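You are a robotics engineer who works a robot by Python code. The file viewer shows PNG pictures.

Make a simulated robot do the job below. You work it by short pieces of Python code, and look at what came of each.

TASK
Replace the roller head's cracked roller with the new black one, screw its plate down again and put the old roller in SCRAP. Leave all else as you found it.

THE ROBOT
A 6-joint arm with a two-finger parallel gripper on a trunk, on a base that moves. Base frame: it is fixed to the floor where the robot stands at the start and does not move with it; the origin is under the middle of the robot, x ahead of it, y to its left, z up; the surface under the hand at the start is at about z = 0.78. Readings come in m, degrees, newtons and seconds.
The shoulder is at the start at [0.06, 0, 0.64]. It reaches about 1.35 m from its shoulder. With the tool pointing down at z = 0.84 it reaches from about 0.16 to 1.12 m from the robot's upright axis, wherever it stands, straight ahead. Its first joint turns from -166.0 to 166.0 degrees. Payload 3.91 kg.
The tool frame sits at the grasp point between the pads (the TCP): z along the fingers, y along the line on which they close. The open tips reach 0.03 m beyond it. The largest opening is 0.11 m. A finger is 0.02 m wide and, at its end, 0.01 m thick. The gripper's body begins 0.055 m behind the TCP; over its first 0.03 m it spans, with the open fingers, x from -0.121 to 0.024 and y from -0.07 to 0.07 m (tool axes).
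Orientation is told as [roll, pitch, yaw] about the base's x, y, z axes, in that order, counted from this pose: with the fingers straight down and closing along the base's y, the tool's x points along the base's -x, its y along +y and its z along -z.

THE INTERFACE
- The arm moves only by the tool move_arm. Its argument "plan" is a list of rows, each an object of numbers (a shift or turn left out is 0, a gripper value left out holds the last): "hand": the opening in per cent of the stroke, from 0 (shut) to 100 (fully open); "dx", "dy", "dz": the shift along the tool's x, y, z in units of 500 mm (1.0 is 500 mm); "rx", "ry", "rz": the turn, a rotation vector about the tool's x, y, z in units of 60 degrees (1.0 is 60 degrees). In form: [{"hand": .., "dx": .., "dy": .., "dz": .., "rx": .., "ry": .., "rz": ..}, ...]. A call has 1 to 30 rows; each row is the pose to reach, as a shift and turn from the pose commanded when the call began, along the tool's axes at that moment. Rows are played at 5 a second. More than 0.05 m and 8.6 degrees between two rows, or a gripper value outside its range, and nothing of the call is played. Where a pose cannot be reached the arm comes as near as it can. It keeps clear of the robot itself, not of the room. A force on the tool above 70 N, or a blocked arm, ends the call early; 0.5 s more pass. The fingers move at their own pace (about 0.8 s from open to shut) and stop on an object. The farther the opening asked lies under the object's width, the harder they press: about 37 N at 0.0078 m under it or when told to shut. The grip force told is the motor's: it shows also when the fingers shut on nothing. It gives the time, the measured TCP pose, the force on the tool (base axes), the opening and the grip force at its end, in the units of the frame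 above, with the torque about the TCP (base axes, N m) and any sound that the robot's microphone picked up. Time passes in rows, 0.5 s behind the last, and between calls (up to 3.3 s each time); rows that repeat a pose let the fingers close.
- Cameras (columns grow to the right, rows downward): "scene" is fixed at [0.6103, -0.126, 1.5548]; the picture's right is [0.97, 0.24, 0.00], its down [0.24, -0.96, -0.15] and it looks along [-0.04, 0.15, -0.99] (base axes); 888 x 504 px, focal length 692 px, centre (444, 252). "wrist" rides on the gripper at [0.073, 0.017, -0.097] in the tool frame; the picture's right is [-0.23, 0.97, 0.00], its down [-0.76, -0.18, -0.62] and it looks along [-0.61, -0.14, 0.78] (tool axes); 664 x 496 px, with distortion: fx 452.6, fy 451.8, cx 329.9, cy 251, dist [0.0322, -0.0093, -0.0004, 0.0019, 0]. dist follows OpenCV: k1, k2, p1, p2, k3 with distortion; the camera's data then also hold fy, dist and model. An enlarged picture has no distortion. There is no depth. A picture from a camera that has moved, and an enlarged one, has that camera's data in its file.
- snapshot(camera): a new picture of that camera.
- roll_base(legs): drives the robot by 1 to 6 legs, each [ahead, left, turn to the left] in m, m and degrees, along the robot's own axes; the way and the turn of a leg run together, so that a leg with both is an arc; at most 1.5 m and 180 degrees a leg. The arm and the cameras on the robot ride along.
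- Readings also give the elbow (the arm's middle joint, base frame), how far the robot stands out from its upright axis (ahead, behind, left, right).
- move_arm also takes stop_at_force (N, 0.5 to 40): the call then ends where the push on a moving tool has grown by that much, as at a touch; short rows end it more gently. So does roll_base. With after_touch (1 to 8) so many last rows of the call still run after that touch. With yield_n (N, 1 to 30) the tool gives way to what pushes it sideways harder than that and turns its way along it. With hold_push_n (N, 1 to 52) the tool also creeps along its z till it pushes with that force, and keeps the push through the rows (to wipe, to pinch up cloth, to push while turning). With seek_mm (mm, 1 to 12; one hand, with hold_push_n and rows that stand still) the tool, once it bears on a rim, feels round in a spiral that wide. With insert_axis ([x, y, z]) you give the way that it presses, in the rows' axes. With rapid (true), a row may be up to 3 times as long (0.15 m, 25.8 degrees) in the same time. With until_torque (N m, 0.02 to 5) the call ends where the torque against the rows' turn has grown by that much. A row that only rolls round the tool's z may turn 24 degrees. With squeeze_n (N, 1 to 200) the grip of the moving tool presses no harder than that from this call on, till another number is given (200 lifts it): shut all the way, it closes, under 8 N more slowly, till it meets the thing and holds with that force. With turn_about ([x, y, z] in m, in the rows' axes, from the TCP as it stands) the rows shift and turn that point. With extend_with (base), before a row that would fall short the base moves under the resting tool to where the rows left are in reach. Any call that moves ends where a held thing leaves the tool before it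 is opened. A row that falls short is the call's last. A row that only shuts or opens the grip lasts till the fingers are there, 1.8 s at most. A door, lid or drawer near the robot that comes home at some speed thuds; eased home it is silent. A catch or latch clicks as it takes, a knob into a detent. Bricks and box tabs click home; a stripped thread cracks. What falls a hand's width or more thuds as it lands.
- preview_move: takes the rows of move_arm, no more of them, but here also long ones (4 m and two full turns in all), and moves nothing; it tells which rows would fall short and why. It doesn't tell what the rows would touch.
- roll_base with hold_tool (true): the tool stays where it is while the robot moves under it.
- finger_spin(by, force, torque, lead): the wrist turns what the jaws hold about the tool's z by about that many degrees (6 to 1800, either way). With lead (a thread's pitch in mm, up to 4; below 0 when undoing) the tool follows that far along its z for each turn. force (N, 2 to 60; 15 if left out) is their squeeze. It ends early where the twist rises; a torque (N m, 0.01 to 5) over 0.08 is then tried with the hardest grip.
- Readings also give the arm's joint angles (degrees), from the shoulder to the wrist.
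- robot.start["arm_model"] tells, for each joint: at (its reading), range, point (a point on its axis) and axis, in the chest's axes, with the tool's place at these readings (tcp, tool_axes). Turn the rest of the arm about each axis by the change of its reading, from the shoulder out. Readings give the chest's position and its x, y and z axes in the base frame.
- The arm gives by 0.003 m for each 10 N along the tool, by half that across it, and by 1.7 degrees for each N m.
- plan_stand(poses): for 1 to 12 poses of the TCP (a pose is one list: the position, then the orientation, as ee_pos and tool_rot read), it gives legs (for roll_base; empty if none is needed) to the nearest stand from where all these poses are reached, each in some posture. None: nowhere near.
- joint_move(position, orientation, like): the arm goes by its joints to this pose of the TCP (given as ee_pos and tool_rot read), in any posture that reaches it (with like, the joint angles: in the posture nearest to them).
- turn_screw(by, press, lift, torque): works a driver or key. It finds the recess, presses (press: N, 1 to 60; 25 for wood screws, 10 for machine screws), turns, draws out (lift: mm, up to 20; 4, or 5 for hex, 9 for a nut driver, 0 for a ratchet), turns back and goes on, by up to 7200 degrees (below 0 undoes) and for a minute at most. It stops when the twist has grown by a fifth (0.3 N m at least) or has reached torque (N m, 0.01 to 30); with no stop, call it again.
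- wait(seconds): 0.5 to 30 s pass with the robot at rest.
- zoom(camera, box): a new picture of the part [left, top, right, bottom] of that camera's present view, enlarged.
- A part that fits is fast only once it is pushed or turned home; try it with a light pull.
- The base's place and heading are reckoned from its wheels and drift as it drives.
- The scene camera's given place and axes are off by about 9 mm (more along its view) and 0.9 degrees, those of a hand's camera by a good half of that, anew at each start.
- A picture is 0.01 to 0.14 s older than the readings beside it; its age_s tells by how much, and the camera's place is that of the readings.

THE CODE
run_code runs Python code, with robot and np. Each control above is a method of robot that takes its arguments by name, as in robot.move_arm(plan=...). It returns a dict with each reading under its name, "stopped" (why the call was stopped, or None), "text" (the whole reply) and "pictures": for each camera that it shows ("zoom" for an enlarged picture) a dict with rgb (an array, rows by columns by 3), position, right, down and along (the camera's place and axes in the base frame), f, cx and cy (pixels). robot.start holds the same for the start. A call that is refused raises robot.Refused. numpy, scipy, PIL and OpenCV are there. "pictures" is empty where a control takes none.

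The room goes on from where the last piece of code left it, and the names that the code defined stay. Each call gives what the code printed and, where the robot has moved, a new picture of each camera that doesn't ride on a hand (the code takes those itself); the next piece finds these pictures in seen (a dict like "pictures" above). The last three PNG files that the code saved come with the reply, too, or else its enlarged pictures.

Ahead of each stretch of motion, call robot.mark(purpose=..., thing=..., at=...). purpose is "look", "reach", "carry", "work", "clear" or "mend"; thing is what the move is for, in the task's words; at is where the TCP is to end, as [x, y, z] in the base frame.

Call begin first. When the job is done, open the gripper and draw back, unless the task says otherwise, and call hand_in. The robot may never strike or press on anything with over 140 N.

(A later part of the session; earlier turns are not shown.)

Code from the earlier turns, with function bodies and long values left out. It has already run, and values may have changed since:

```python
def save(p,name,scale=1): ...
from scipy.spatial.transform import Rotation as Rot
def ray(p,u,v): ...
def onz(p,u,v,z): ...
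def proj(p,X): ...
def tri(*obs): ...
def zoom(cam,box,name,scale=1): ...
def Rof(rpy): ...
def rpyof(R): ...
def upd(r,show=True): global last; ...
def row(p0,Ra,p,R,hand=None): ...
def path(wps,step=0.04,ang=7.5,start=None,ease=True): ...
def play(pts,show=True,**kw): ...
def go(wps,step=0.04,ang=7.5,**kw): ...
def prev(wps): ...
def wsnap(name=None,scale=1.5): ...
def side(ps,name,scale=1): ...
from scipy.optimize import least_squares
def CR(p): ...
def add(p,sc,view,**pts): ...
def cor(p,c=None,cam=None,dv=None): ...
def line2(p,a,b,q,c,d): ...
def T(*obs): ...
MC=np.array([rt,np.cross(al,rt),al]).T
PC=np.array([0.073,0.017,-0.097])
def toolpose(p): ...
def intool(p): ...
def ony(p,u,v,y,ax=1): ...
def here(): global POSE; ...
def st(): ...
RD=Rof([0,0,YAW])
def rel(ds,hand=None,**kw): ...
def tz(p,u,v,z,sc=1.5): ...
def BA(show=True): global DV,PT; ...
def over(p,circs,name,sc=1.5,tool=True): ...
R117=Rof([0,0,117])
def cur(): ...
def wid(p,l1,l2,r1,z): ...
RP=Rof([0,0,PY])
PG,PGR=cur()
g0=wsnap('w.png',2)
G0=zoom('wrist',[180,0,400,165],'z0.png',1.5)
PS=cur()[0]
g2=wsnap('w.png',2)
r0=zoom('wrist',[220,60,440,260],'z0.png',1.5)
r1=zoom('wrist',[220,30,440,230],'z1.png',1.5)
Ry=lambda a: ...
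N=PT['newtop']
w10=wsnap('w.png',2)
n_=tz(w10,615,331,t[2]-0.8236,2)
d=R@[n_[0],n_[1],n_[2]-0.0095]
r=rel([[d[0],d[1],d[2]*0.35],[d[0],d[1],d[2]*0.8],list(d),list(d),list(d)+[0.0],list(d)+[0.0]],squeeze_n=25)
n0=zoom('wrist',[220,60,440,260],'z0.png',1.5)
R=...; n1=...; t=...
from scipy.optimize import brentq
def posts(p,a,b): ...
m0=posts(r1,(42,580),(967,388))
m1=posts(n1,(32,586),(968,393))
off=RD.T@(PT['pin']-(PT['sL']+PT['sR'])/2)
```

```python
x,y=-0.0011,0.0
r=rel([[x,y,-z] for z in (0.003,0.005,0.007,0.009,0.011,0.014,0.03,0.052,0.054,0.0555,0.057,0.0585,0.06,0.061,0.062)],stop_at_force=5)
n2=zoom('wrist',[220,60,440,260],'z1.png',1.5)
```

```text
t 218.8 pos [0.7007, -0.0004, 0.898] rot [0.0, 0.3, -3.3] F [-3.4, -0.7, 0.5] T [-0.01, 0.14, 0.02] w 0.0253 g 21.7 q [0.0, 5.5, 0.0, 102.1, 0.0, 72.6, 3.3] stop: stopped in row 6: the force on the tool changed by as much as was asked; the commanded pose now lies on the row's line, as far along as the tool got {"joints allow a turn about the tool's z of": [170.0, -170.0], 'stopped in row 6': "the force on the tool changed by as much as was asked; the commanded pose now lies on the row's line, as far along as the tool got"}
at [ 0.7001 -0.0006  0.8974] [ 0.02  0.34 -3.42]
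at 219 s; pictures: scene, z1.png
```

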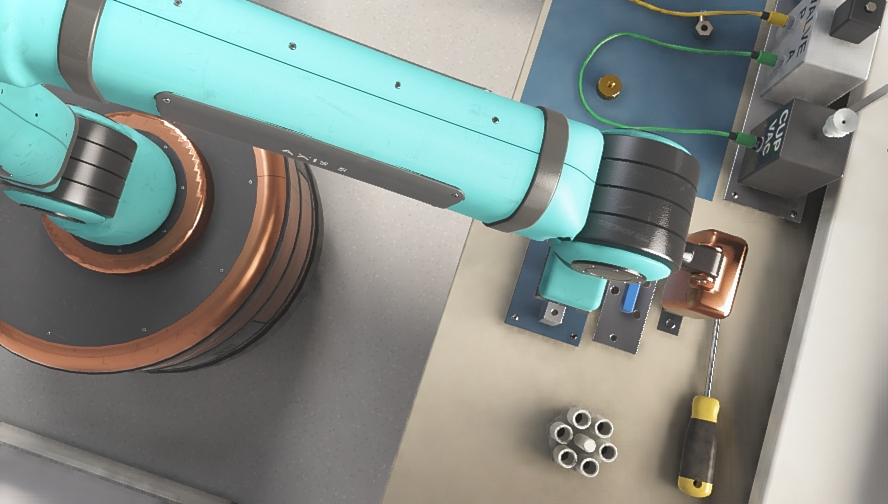

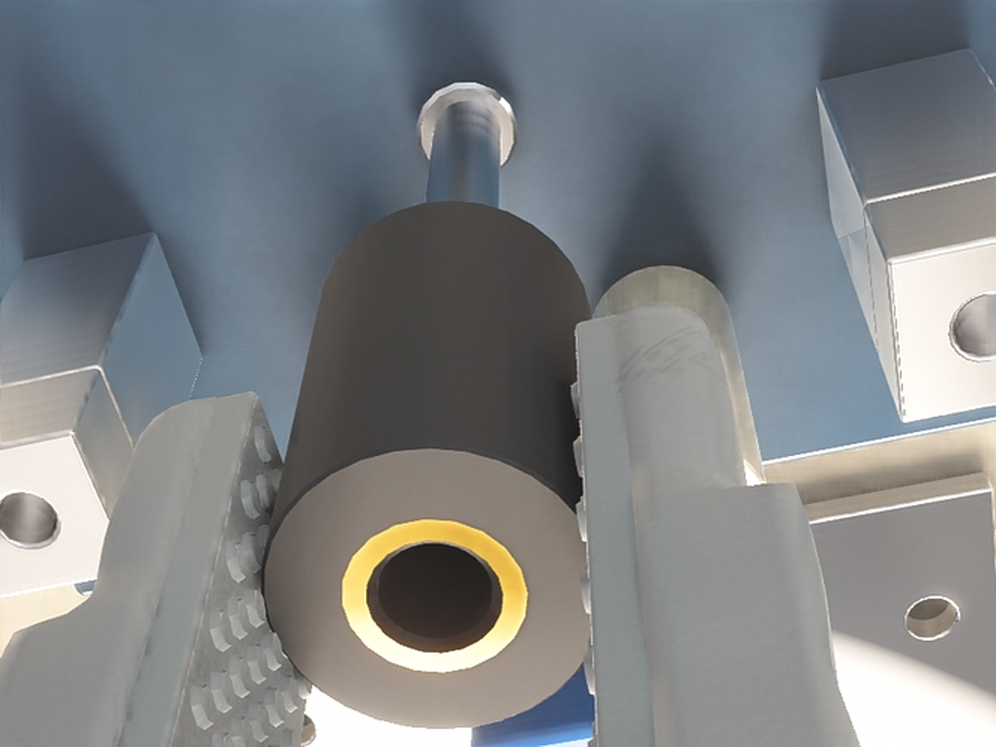

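```python
x,y=-0.0014,-0.0002
r=rel([[x,y,-z] for z in (0.0,0.001,0.003,0.005,0.008,0.02,0.044,0.046,0.0475,0.049,0.0505,0.052,0.053,0.054,0.055)],stop_at_force=5)
n2=zoom('wrist',[220,60,440,260],'z1.png',1.5)
```

```text
t 223.1 pos [0.7, -0.0001, 0.8474] rot [0.1, -0.1, -3.3] F [0.8, -0.2, 1.4] T [0.01, -0.05, 0.03] w 0.0253 g 21.4 q [0.0, 6.5, 0.0, 106.2, 0.1, 67.0, 3.3] stop: stopped in row 14: the force on the tool changed by as much as was asked; the commanded pose now lies on the row's line, as far along as the tool got {"joints allow a turn about the tool's z of": [170.0, -170.0], 'stopped in row 14': "the force on the tool changed by as much as was asked; the commanded pose now lies on the row's line, as far along as the tool got"}
at [ 0.7002 -0.0007  0.8465] [-0.05 -0.03 -3.37]
at 223 s; pictures: scene, z1.png
```

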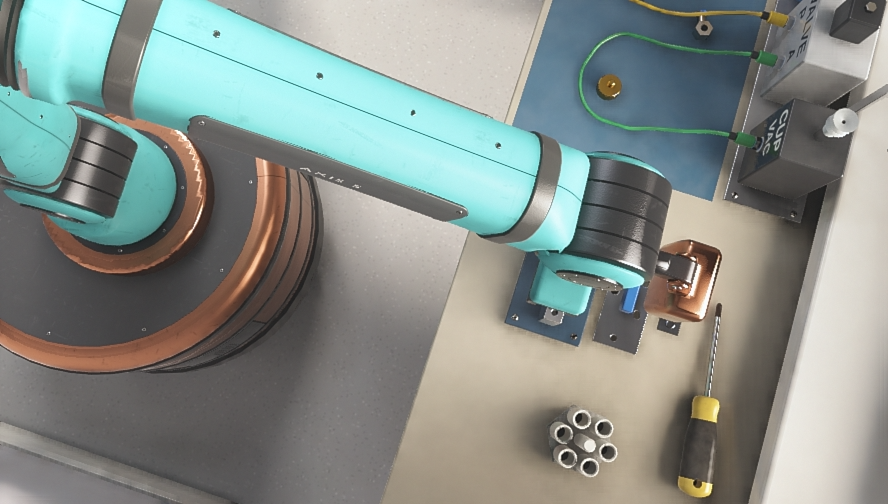

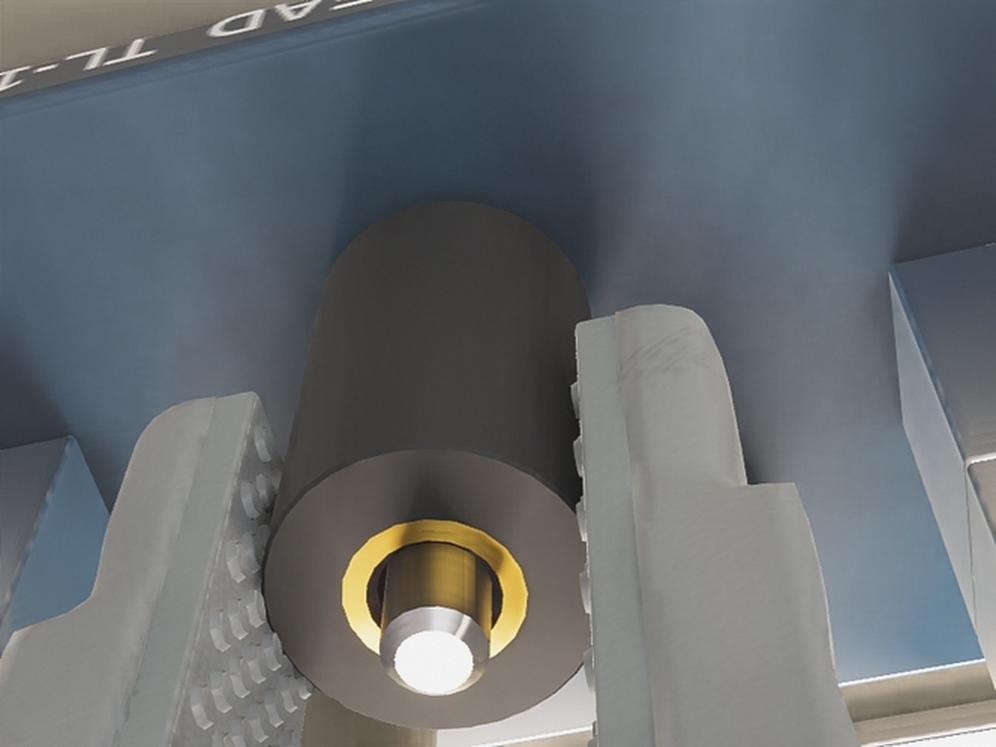

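```python
robot.mark(purpose='clear',thing='new black roller',at=[0.70,0,0.887])
r=rel([[0,0,0],[0,0,0],[0,0,0.012],[0,0,0.04]],hand=0.034)
w12=wsnap('w0.png',1.5)
robot.mark(purpose='reach',thing="roller head's plate",at=list(PS))
go([([0.705,0,0.90],Rof([0,0,8])),([0.785,-0.005,0.90],Rof([0,0,75]),0.026),([PS[0],PS[1],0.87],RP),([PS[0],PS[1],0.84],RP)],ang=8.3); st()
w13=wsnap('w.png',2)
```

```text
t 224.8 pos [0.699, -0.0004, 0.8855] rot [0.1, 0.0, -3.3] F [-0.3, 0.6, -0.6] T [-0.01, -0.01, -0.05] w 0.0342 g 0.1 q [0.0, 5.5, 0.0, 103.2, 0.1, 71.1, 3.3] stop: None {"joints allow a turn about the tool's z of": [170.0, -170.0]}
at [ 0.6997 -0.0004  0.8864] [ 0.06  0.03 -3.46]
t 228.0 pos [0.791, -0.0064, 0.8401] rot [0.1, -0.2, 86.5] F [1.1, -0.8, 0.6] T [0.0, -0.01, -0.01] w 0.0268 g 0.0 q [0.5, 15.0, 0.0, 95.8, 0.2, 69.0, -87.1] stop: None {"joints allow a turn about the tool's z of": [260.0, -80.0]}
at [ 0.7899 -0.0061  0.8401] [-0.09 -0.15 86.49]
at 228 s; pictures: scene, w0.png, w.png
```

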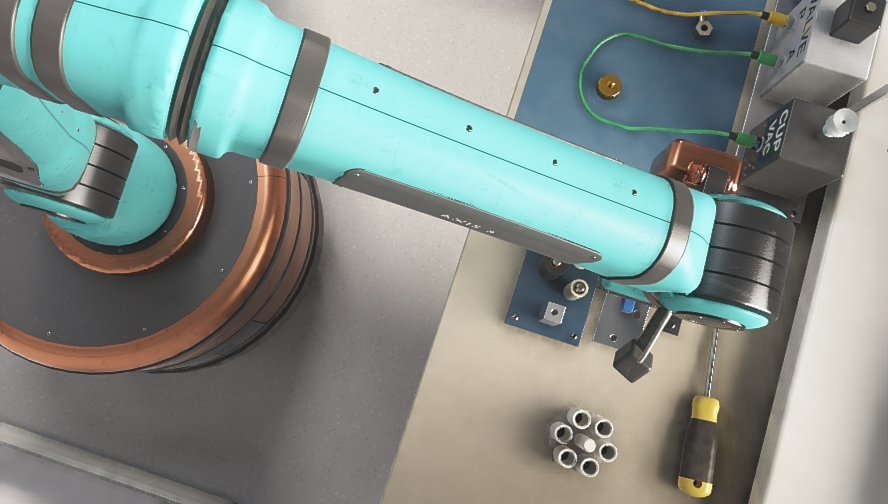

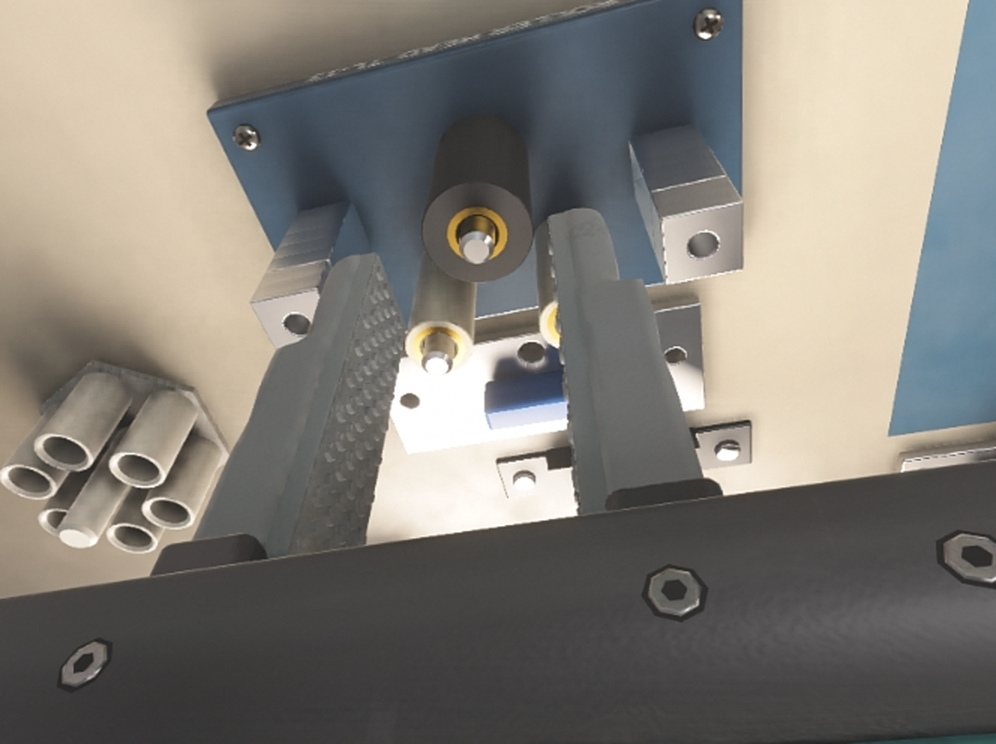

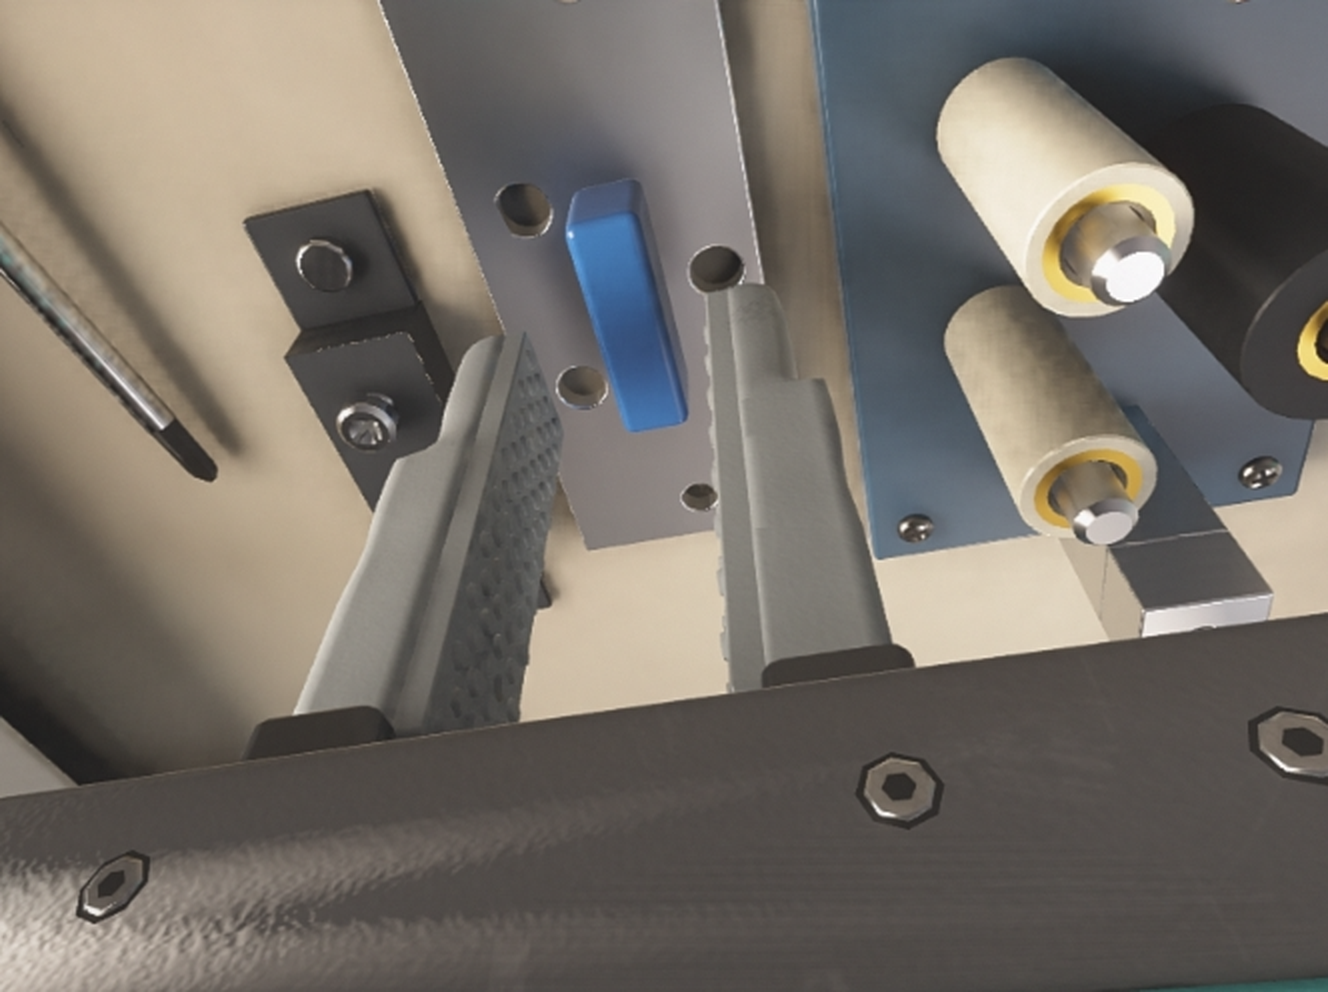

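```python
t,R=cur(); dz=t[2]-PS[2]
a=tz(w13,524,211,0.0323+dz,2); b=tz(g2,506,273,0.0323,2); d=R@(a-b); print(a,b,d)
r=rel([[d[0],d[1],d[2]*0.5],list(d),list(d),list(d)+[0.0],list(d)+[0.0]],squeeze_n=30)
robot.mark(purpose='carry',thing="roller head's plate",at=list(PG))
t,R=cur()
go([(t+[0,0,0.068],RP),([t[0]-0.008,t[1],0.902],RP),([PG[0]+0.008,PG[1],0.902],RP),([PG[0],PG[1],0.896],RP),([PG[0],PG[1],0.887],RP)],step=0.03); st()
G2=zoom('wrist',[180,0,400,165],'z1.png',1.5); g3=wsnap('w.png',2)
```

```text
[ 0.0189 -0.0147  0.0547] [ 0.0182 -0.0148  0.0323] [-0.0001 -0.0006 -0.0224]
t 229.9 pos [0.7909, -0.0062, 0.8182] rot [0.2, -0.2, 86.5] F [0.9, 0.0, 1.3] T [-0.12, -0.08, -0.02] w 0.0113 g 29.2 q [0.6, 15.6, 0.0, 97.4, 0.2, 66.8, -87.1] stop: None {'mean force': [0.07, -0.02, 0.21], "joints allow a turn about the tool's z of": [260.0, -80.0]}
at [ 0.7891 -0.0075  0.8171] [ 0.06 -0.2  86.44]
t 231.9 pos [0.7135, -0.0001, 0.8861] rot [0.2, -0.1, 86.5] F [0.4, 0.2, -0.6] T [0.03, -0.01, 0.02] w 0.0113 g 28.0 q [0.0, 6.9, 0.0, 101.4, 0.2, 71.6, -86.6] stop: None {"joints allow a turn about the tool's z of": [260.0, -80.0]}
at [ 0.7129 -0.      0.8862] [ 0.14 -0.03 86.46]
at 232 s; pictures: scene, z1.png, w.png
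```

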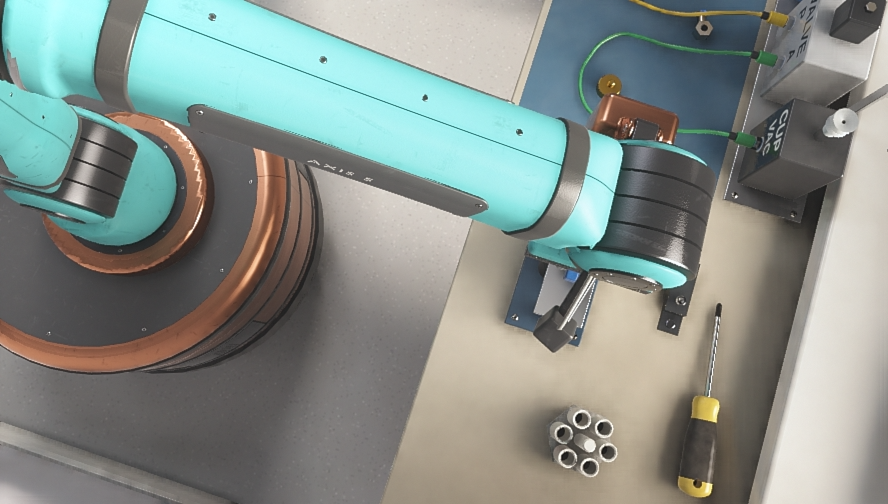

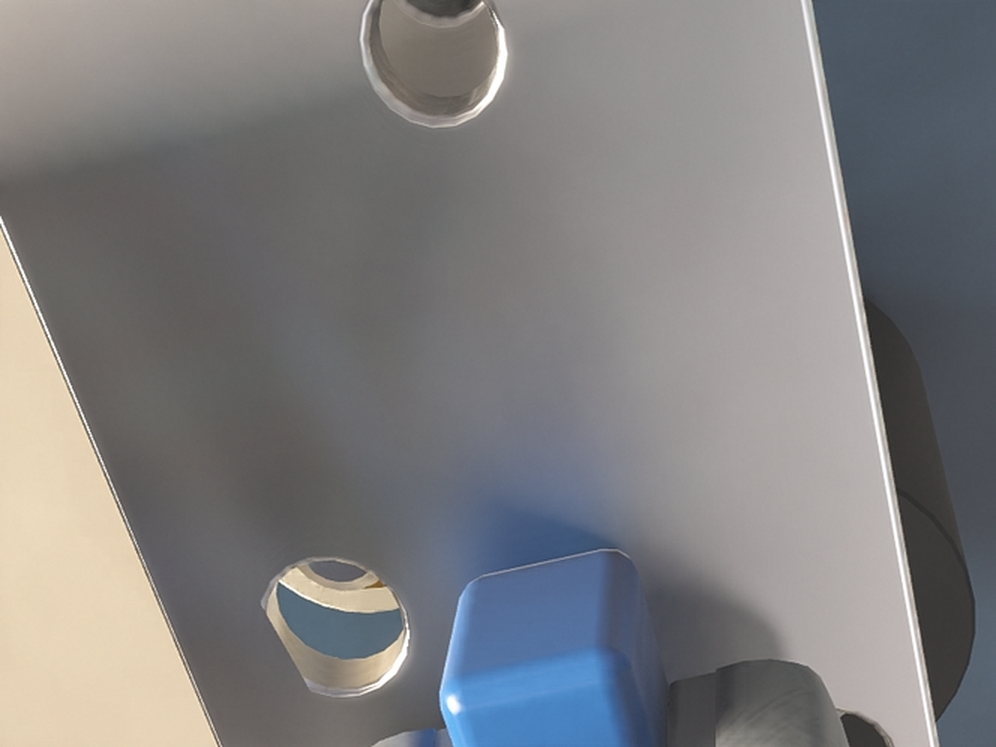

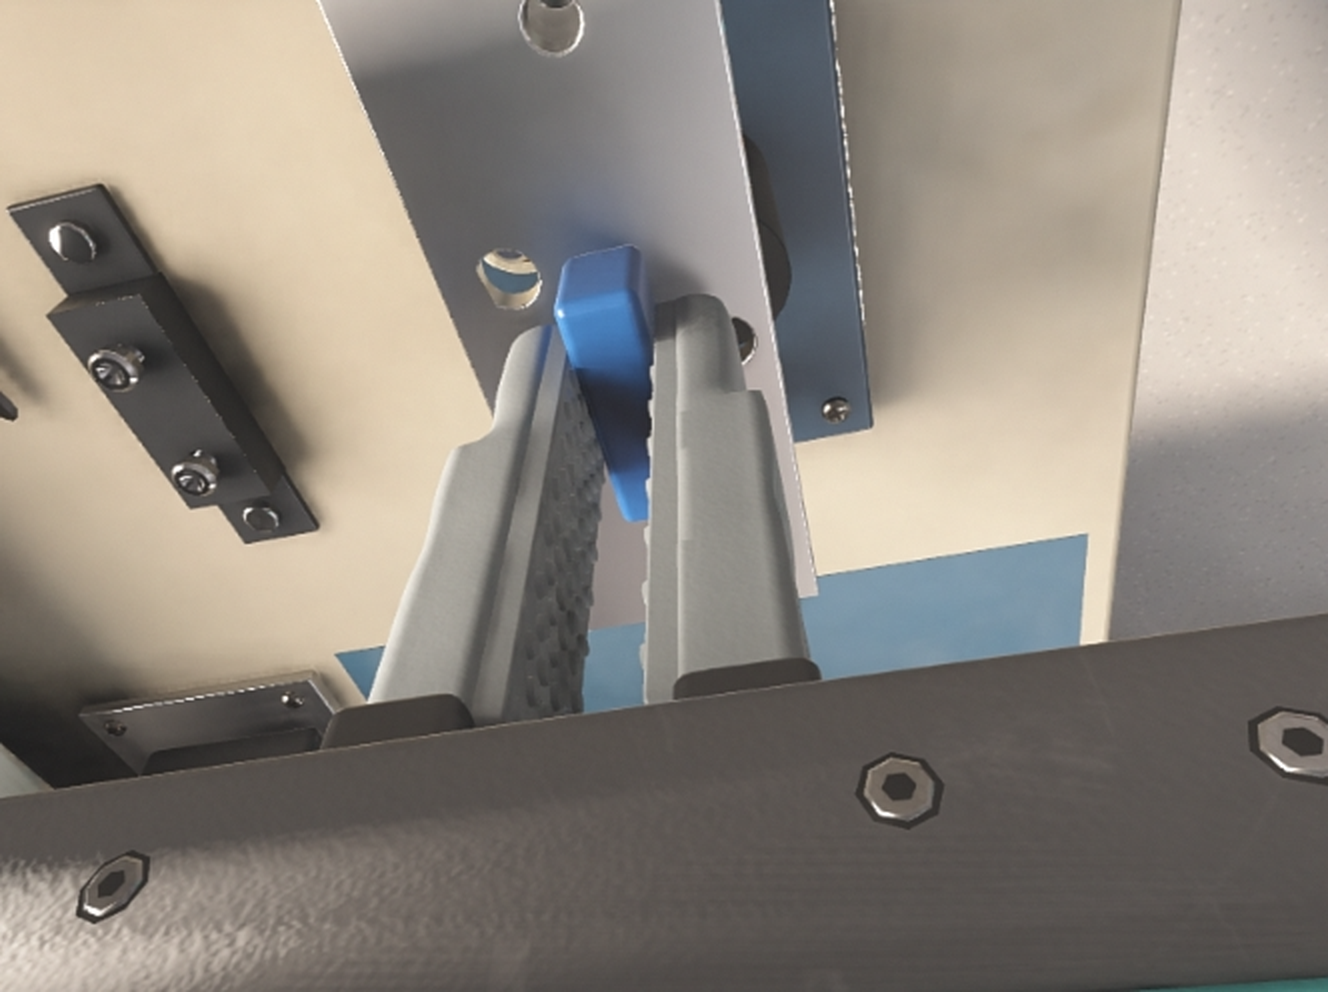

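```python
fe=[((56,261),(72,241),.7863),((251,540),(261,517),.7863),((845,437),(836,411),.7927),((1102,562),(1087,534),.781),((328,678),(334,653),.781),((883,453),(873,428),.791),((30,333),(48,314),.7923)]
X=[onz(cor(g0),a[0]/2,a[1]/2,z) for a,b,z in fe]
def moved(p,x):
    t,R=toolpose(p); R2=Rot.from_rotvec(x[3:]).as_matrix()@R; t2=t+x[:3]; q=dict(p); q['position']=t2+R2@PC; q['right'],q['down'],q['along']=(R2@MC).T; return q,t2,R2
def f(x):
    q=cor(moved(g3,x)[0]); return np.r_[np.ravel([proj(q,Xi)-np.array(b)/2 for Xi,(a,b,z) in zip(X,fe)])/0.4,x[3:]/0.002,x[:3]/0.0015]
s=least_squares(f,np.zeros(6),x_scale=1e-3); print(s.x,s.fun.round(1))
_,t3,R3=moved(g3,s.x); t0,R0_=toolpose(g0)
D=[]
for a,b in [((329,612),(337,627)),((428,30),(434,52))]:
    A=t0+R0_@tz(G0,*a,0.0323); B=t3+R3@tz(G2,*b,0.0323); print(A-B); D.append(A-B)
print(rpyof(R3),rpyof(R0_),'pin vs hole at ref',R0_@(tz(G0,334,604,0.0325)-tz(G0,329,612,0.0323)))
```

```text
[ 0.0021 -0.0001  0.001   0.0008 -0.0012  0.0007] [ 0.6  1.9 -0.9 -0.6  0.1  0.3 -0.3  0.5  1.   0.9  0.1 -1.2 -0.7 -1.6  0.4 -0.6  0.3  1.4 -0.1  0.7]
[ 0.0007 -0.0016 -0.0094]
[ 0.0006 -0.0016 -0.0093]
[ 0.0713 -0.0863 86.5035] [-0.1133  0.2685 86.641 ] pin vs hole at ref [-0.0005 -0.0004 -0.0002]
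at 232 s; pictures: none, as the robot has not moved
```

```python
h1=tz(G2,337,627,0.0323);h2=tz(G2,434,52,0.0323)
qa=zoom('wrist',[225,110,285,160],'a.png');qb=zoom('wrist',[246,0,306,45],'a.png')
e=R3.T@np.array([0.0002,-0.002,-0.0093])
over(qa,[(h1,0.005),(h1+e,0.00275),(h1+e+[0,0,0.0012],0.004),(h1+e+[0,0,0.0087],0.0095)],'a.png');over(qb,[(h2,0.004),(h2+e+[0,0,0.004],0.0035)],'b.png')
```

```text
at 232 s; pictures: a.png, b.png
```

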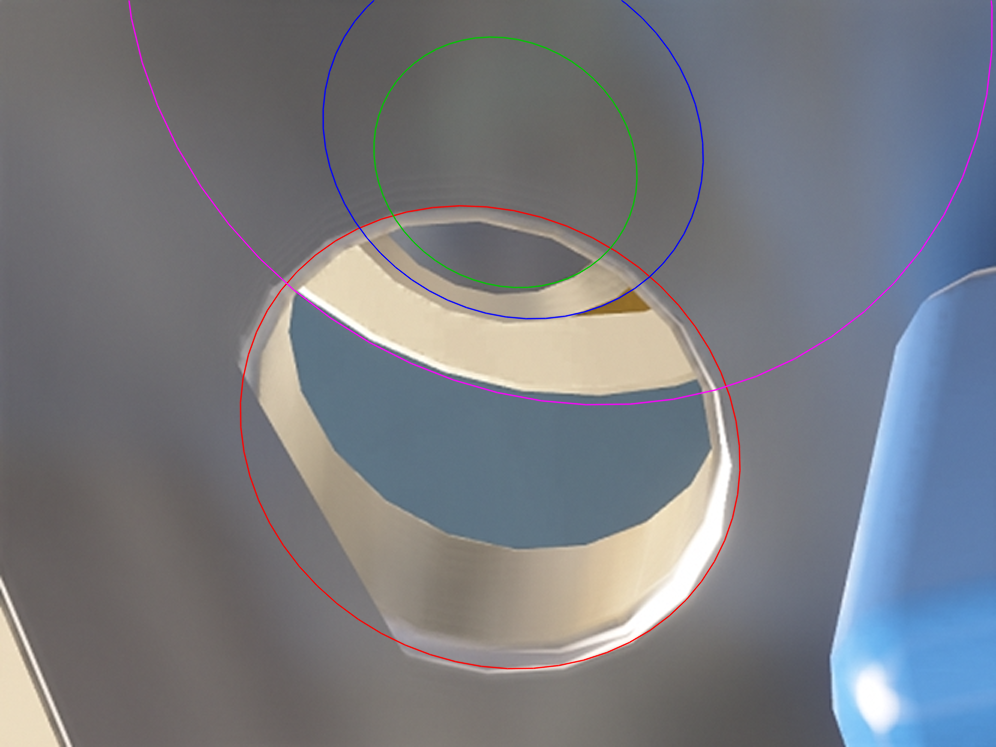

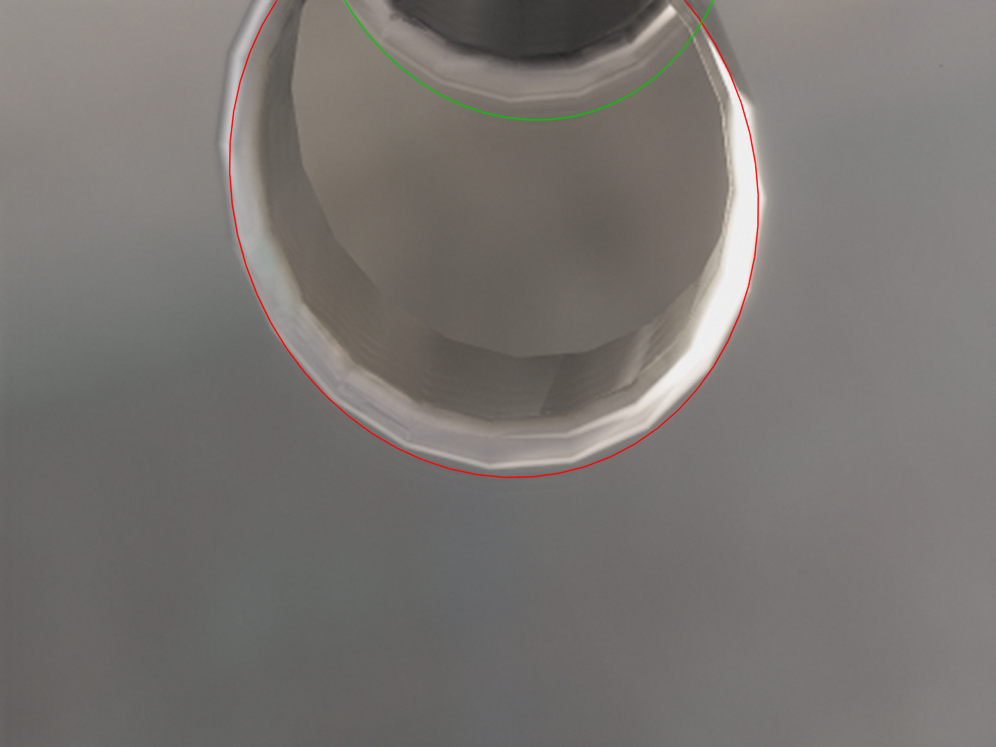

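```python
x,y=0.0005,-0.0019
r=rel([[x,y,-z] for z in (0.001,0.0025,0.004,0.005,0.006,0.007,0.008,0.009,0.010,0.011,0.012,0.013,0.014)],stop_at_force=6)
G3=zoom('wrist',[180,0,400,165],'z1.png',1.5)
```

```text
t 235.0 pos [0.7162, -0.0007, 0.8782] rot [0.1, -0.1, 86.6] F [0.2, -1.0, 2.0] T [0.16, 0.0, -0.01] w 0.0113 g 28.0 q [0.2, 7.2, 0.0, 102.1, 0.1, 70.6, -86.8] stop: stopped in row 13: the force on the tool changed by as much as was asked; the commanded pose now lies on the row's line, as far along as the tool got {"joints allow a turn about the tool's z of": [260.0, -80.0], 'stopped in row 13': "the force on the tool changed by as much as was asked; the commanded pose now lies on the row's line, as far along as the tool got"}
at [ 0.715  -0.0015  0.8781] [ 0.03 -0.08 86.52]
at 235 s; pictures: scene, z1.png
```

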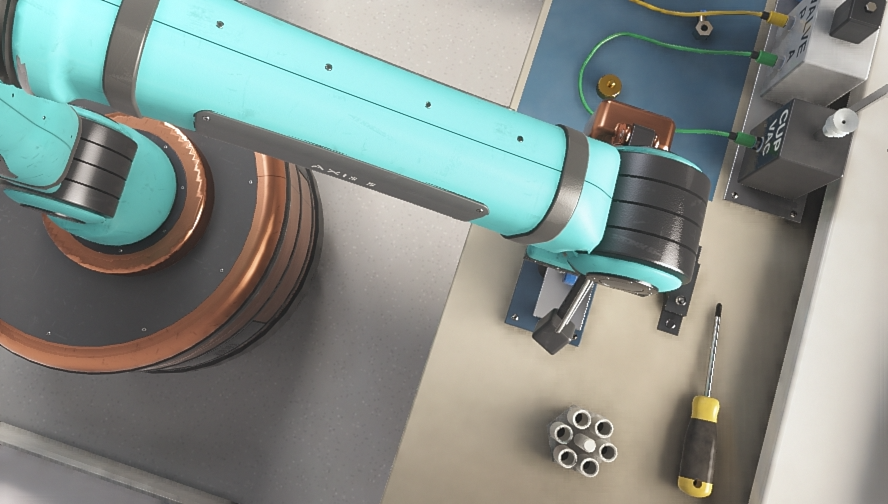

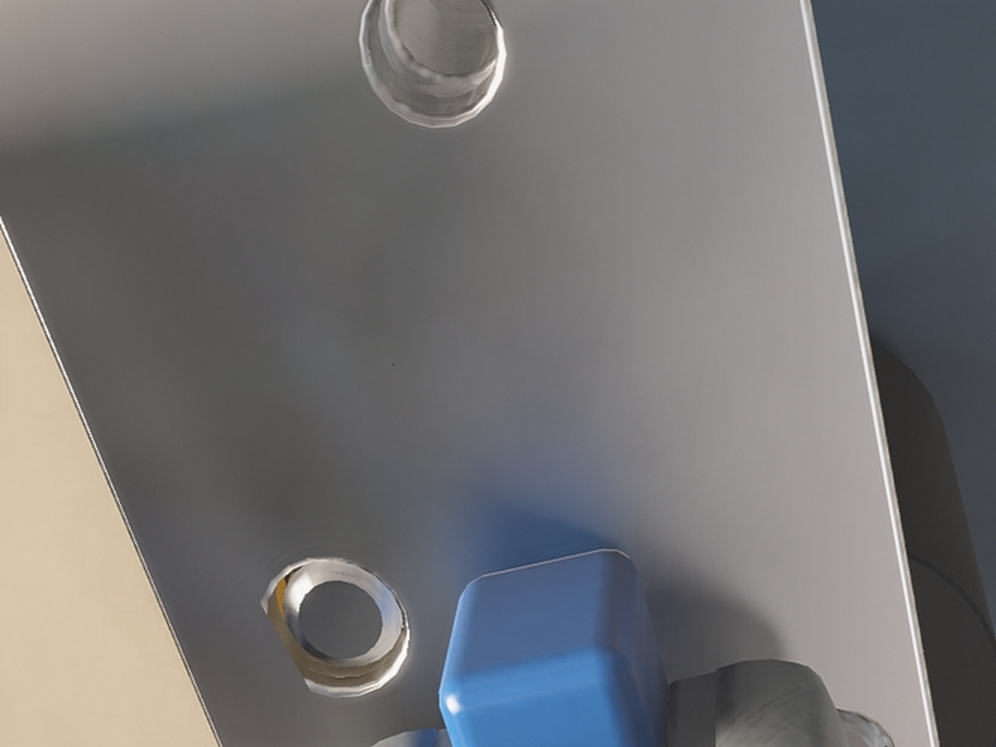

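```python
qa=zoom('wrist',[225,110,285,160],'a.png');qb=zoom('wrist',[246,0,306,45],'a.png')
over(qa,[(h1,0.005),(h1,0.00275),(h1+[0,0,0.0012],0.004)],'a.png');over(qb,[(h2,0.004),(h2+[0,0,0.004],0.003)],'b.png')
```

```text
at 235 s; pictures: a.png, b.png
```

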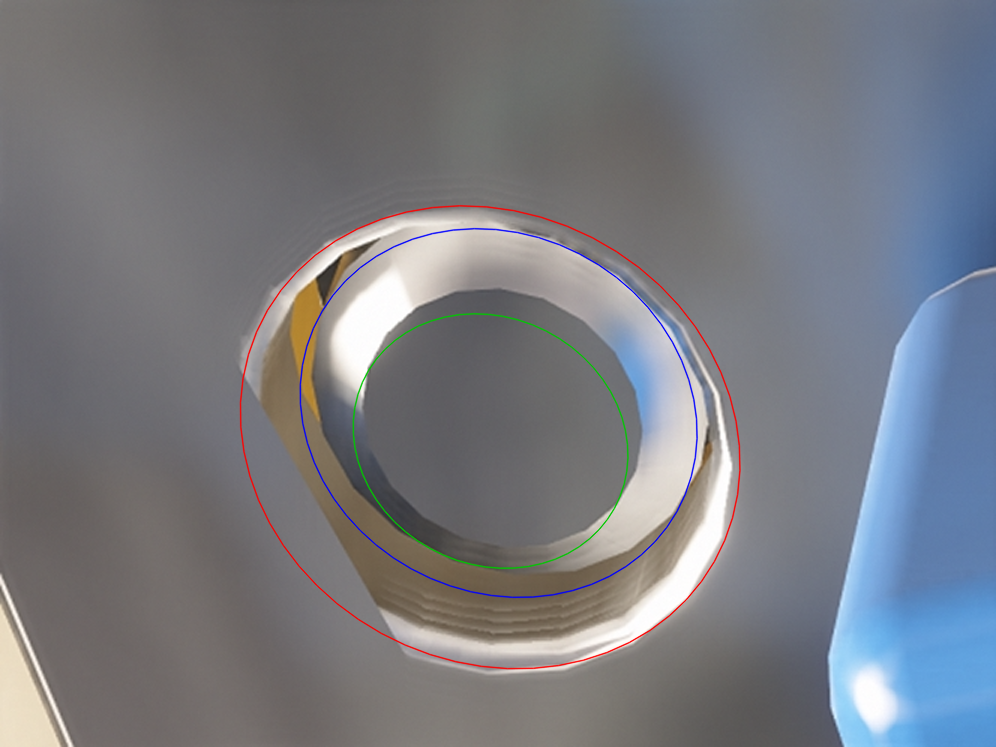

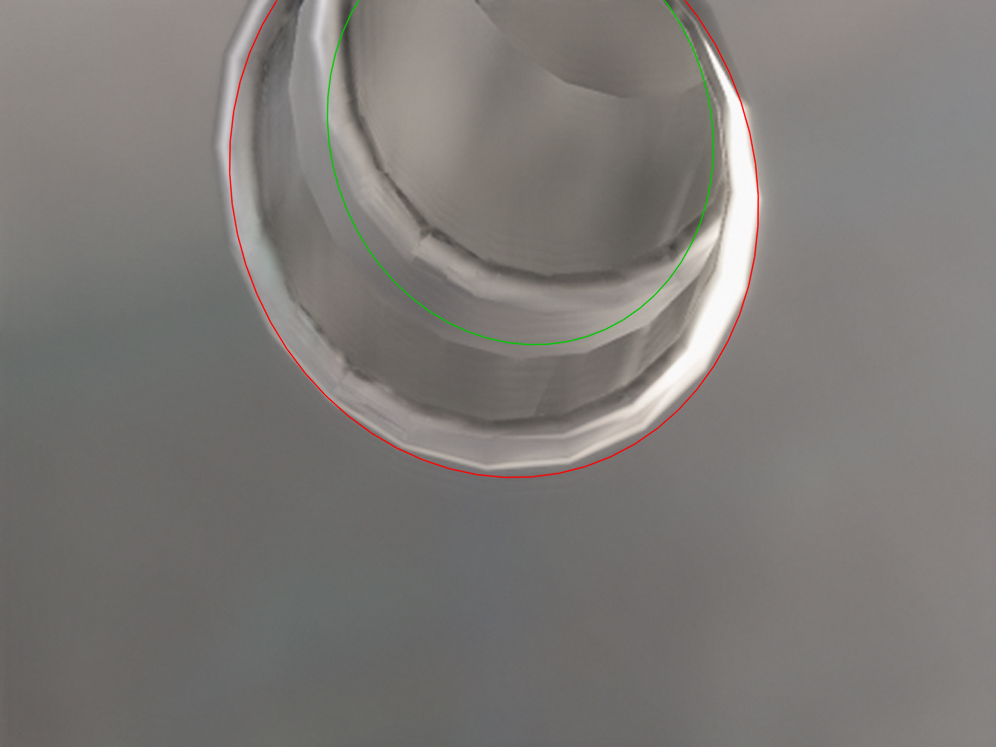

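```python
r=rel([[-0.0003,-0.0007,0.0]])
qb=zoom('wrist',[246,0,306,45],'a.png');qa=zoom('wrist',[225,110,285,160],'a.png')
over(qa,[(h1,0.005),(h1,0.00275),(h1+[0,0,0.0012],0.004)],'a.png',1);over(qb,[(h2,0.004),(h2+[0,0,0.004],0.003)],'b.png',1)
```

```text
t 235.3 pos [0.7162, -0.0008, 0.8782] rot [0.1, -0.1, 86.6] F [0.1, -0.5, 1.4] T [0.06, -0.01, -0.01] w 0.0113 g 28.5 q [0.2, 7.1, 0.0, 102.1, 0.1, 70.6, -86.8] stop: None {"joints allow a turn about the tool's z of": [260.0, -80.0]}
at [ 0.7149 -0.0015  0.8781] [ 0.01 -0.07 86.52]
at 235 s; pictures: scene, a.png, b.png
```

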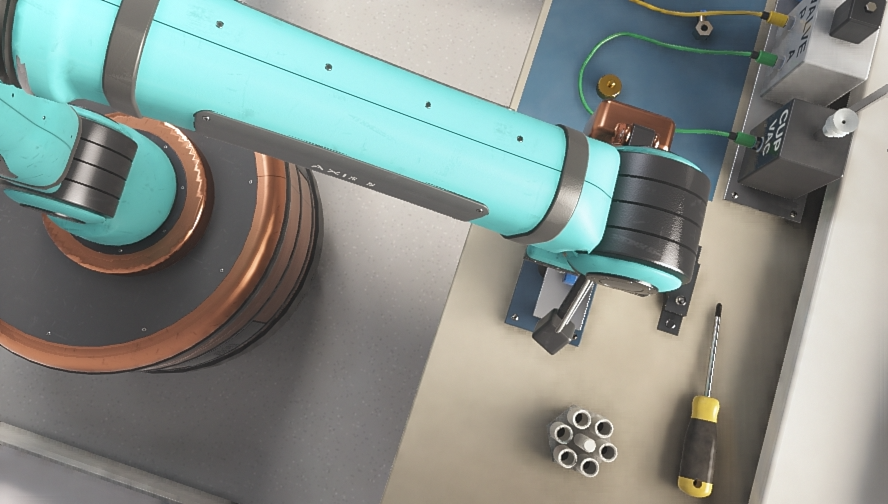

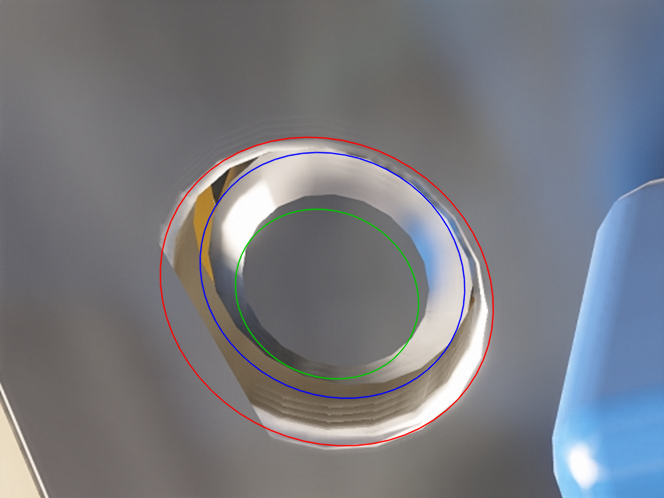

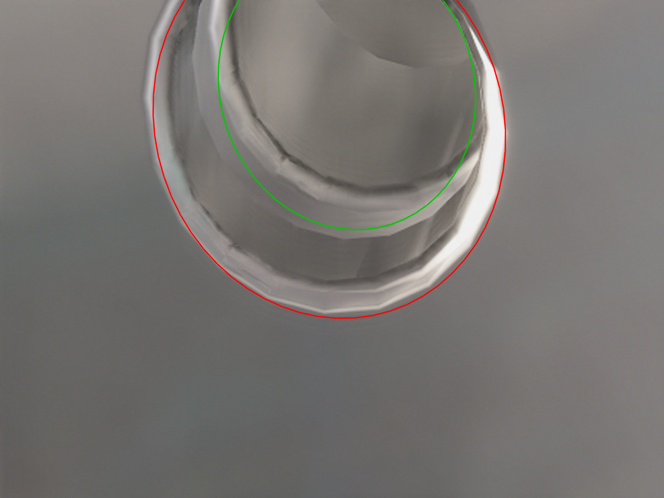

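```python
robot.mark(purpose='clear',thing="roller head's plate",at=[0.715,-0.002,0.905])
e=[-0.0003,-0.0009,0.0003]
r=rel([e,e,e+[0.022],e+[0.022],[e[0],e[1],0.008,0.022],[e[0],e[1],0.028,0.022]])
g4=zoom('wrist',[170,0,450,270],'z0.png',2)
robot.mark(purpose='reach',thing='right screw of the plate',at=[0.8427,0.0003,0.825])
go([([0.74,0,0.915],Rof([0,0,92])),([0.825,0,0.90],Rof([0,0,112])),([0.8432,-0.0005,0.865],R117),([0.8432,-0.0005,0.842],R117)]); st()
p=zoom('wrist',[230,80,410,215],'z1.png',1.5)
```

```text
t 237.2 pos [0.715, -0.0026, 0.9042] rot [0.1, -0.1, 86.6] F [0.8, -0.2, 0.5] T [-0.01, 0.0, -0.02] w 0.0224 g 0.0 q [0.3, 6.5, 0.0, 99.9, 0.1, 73.3, -86.9] stop: None {"joints allow a turn about the tool's z of": [260.0, -80.0]}
at [ 0.7146 -0.0032  0.9049] [-0.04 -0.09 86.49]
t 239.0 pos [0.8429, -0.0015, 0.8423] rot [-0.1, 0.1, 117.1] F [-0.4, -0.3, 0.1] T [0.0, -0.01, 0.02] w 0.0224 g 0.0 q [0.0, 19.8, 0.0, 88.8, 0.0, 71.0, -117.1] stop: None {"joints allow a turn about the tool's z of": [290.0, -50.0]}
at [ 0.8424 -0.0016  0.842 ] [ -0.1    0.08 117.05]
at 239 s; pictures: scene, z0.png, z1.png
```

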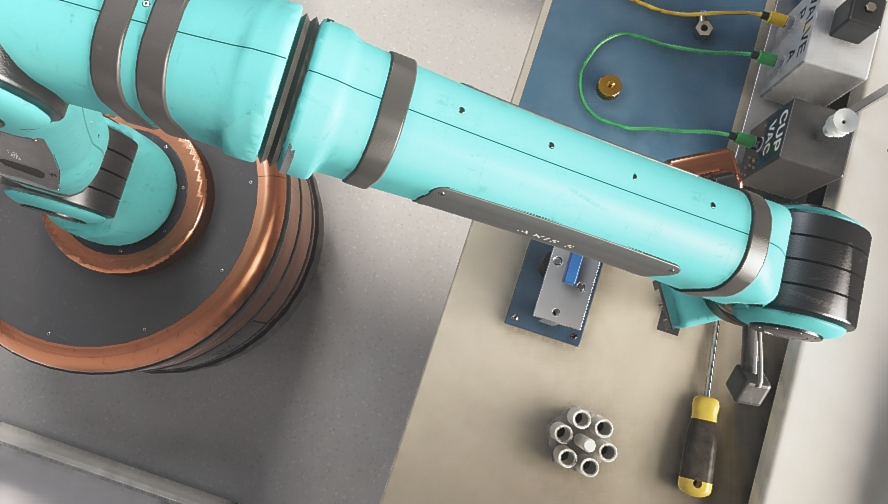

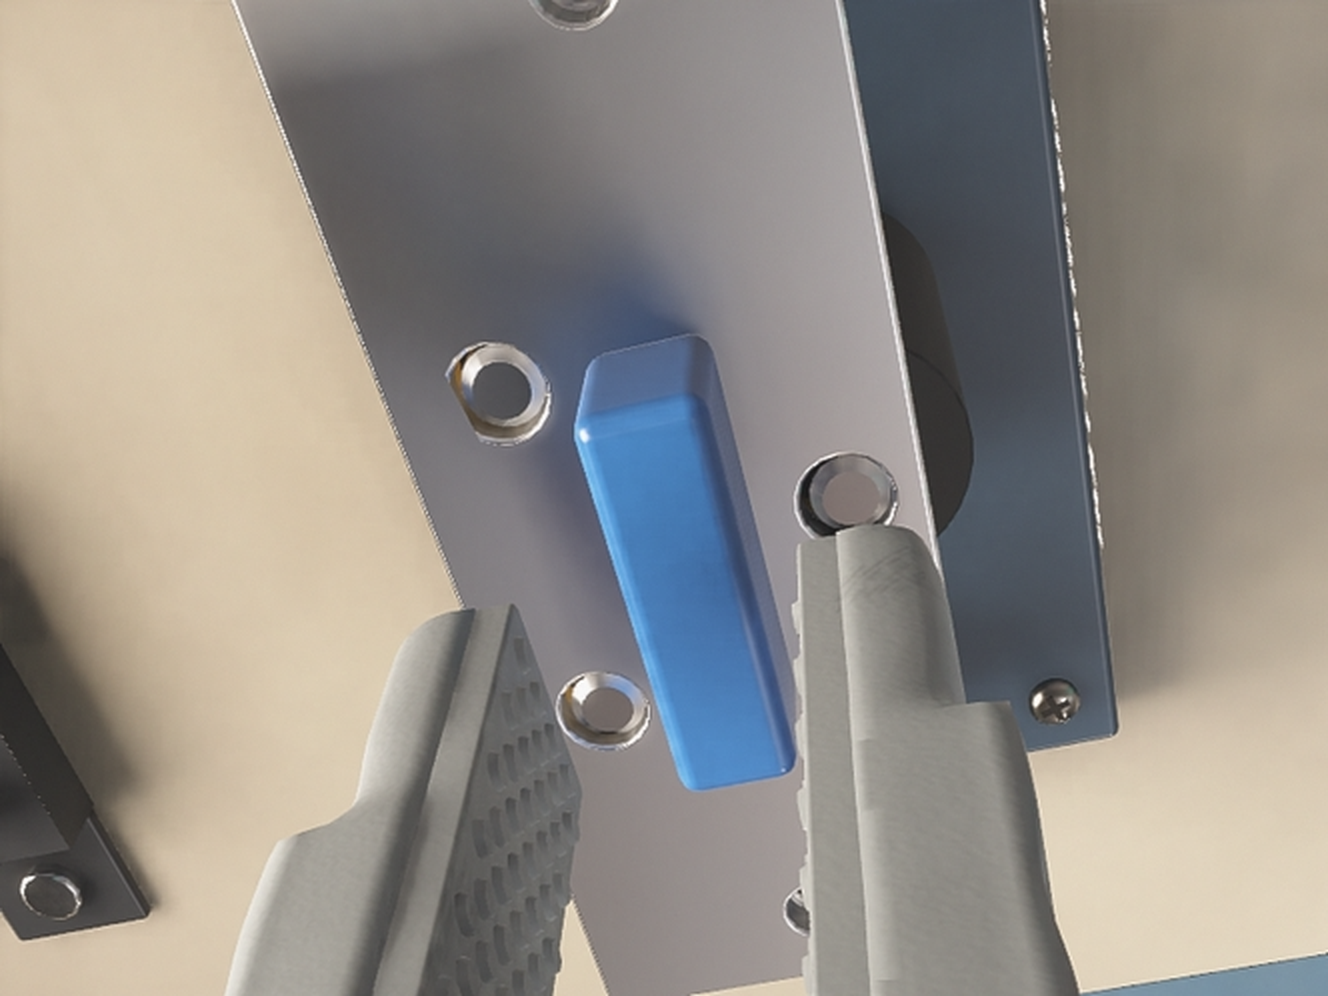

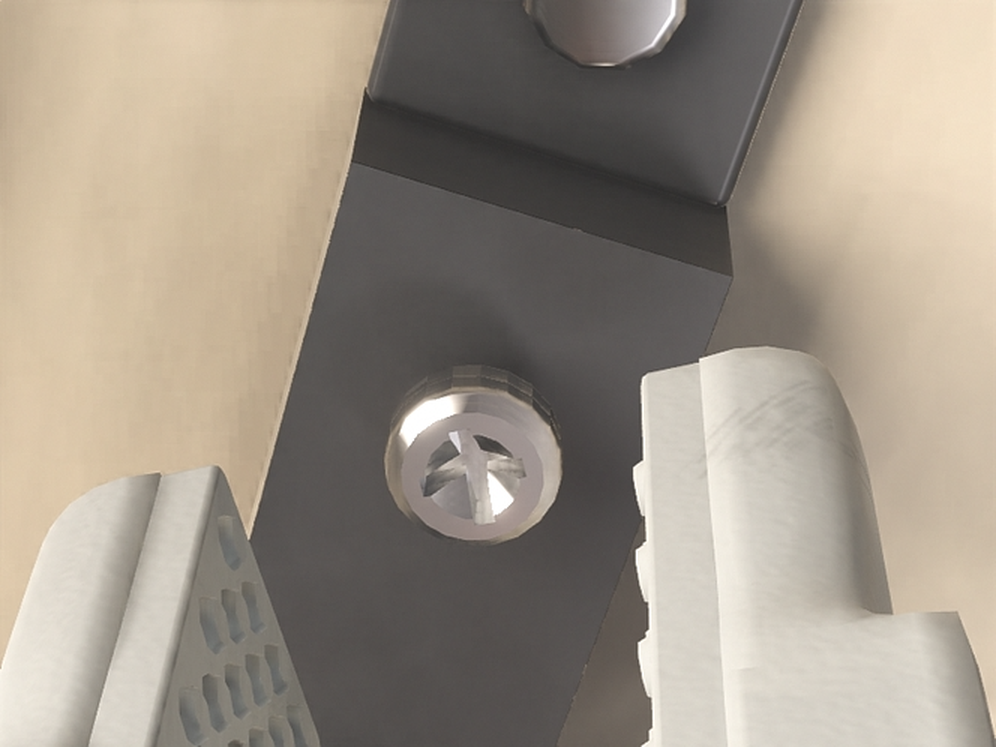

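```python
zb=brentq(lambda z:np.linalg.norm(tz(p,352,160,z)-tz(p,733,278,z))-0.02379,0.02,0.08); print(zb)
a,b=tz(p,352,160,zb),tz(p,733,278,zb); a0,b0=tz(p,342,108,0.0497),tz(p,725,229,0.0497)
print('hole',tz(p,470,372,0.0497)+(a+b-a0-b0)/2)
s=tz(p,473,476,zb-0.0083); print(s); d=here()[1]@(s-[0,0,0.0247]); print(d)
r=rel([[d[0],d[1],d[2]*0.6],list(d)],hand=0.019)
p=zoom('wrist',[230,80,410,215],'z1.png',1.5)
```

```text
0.04854022425514208
hole [-0.0004 -0.0004  0.0485]
[ 0.0001 -0.0004  0.0402]
[ 0.0004  0.     -0.0155]
t 239.9 pos [0.8445, 0.0008, 0.8278] rot [-0.1, 0.1, 117.1] F [-0.3, 0.8, 0.2] T [-0.03, -0.04, 0.0] w 0.0191 g 0.1 q [-0.1, 20.3, 0.0, 89.7, 0.0, 69.7, -117.0] stop: None {"joints allow a turn about the tool's z of": [290.0, -50.0]}
at [0.8442 0.0001 0.8276] [ -0.05   0.15 116.94]
at 240 s; pictures: scene, z1.png
```

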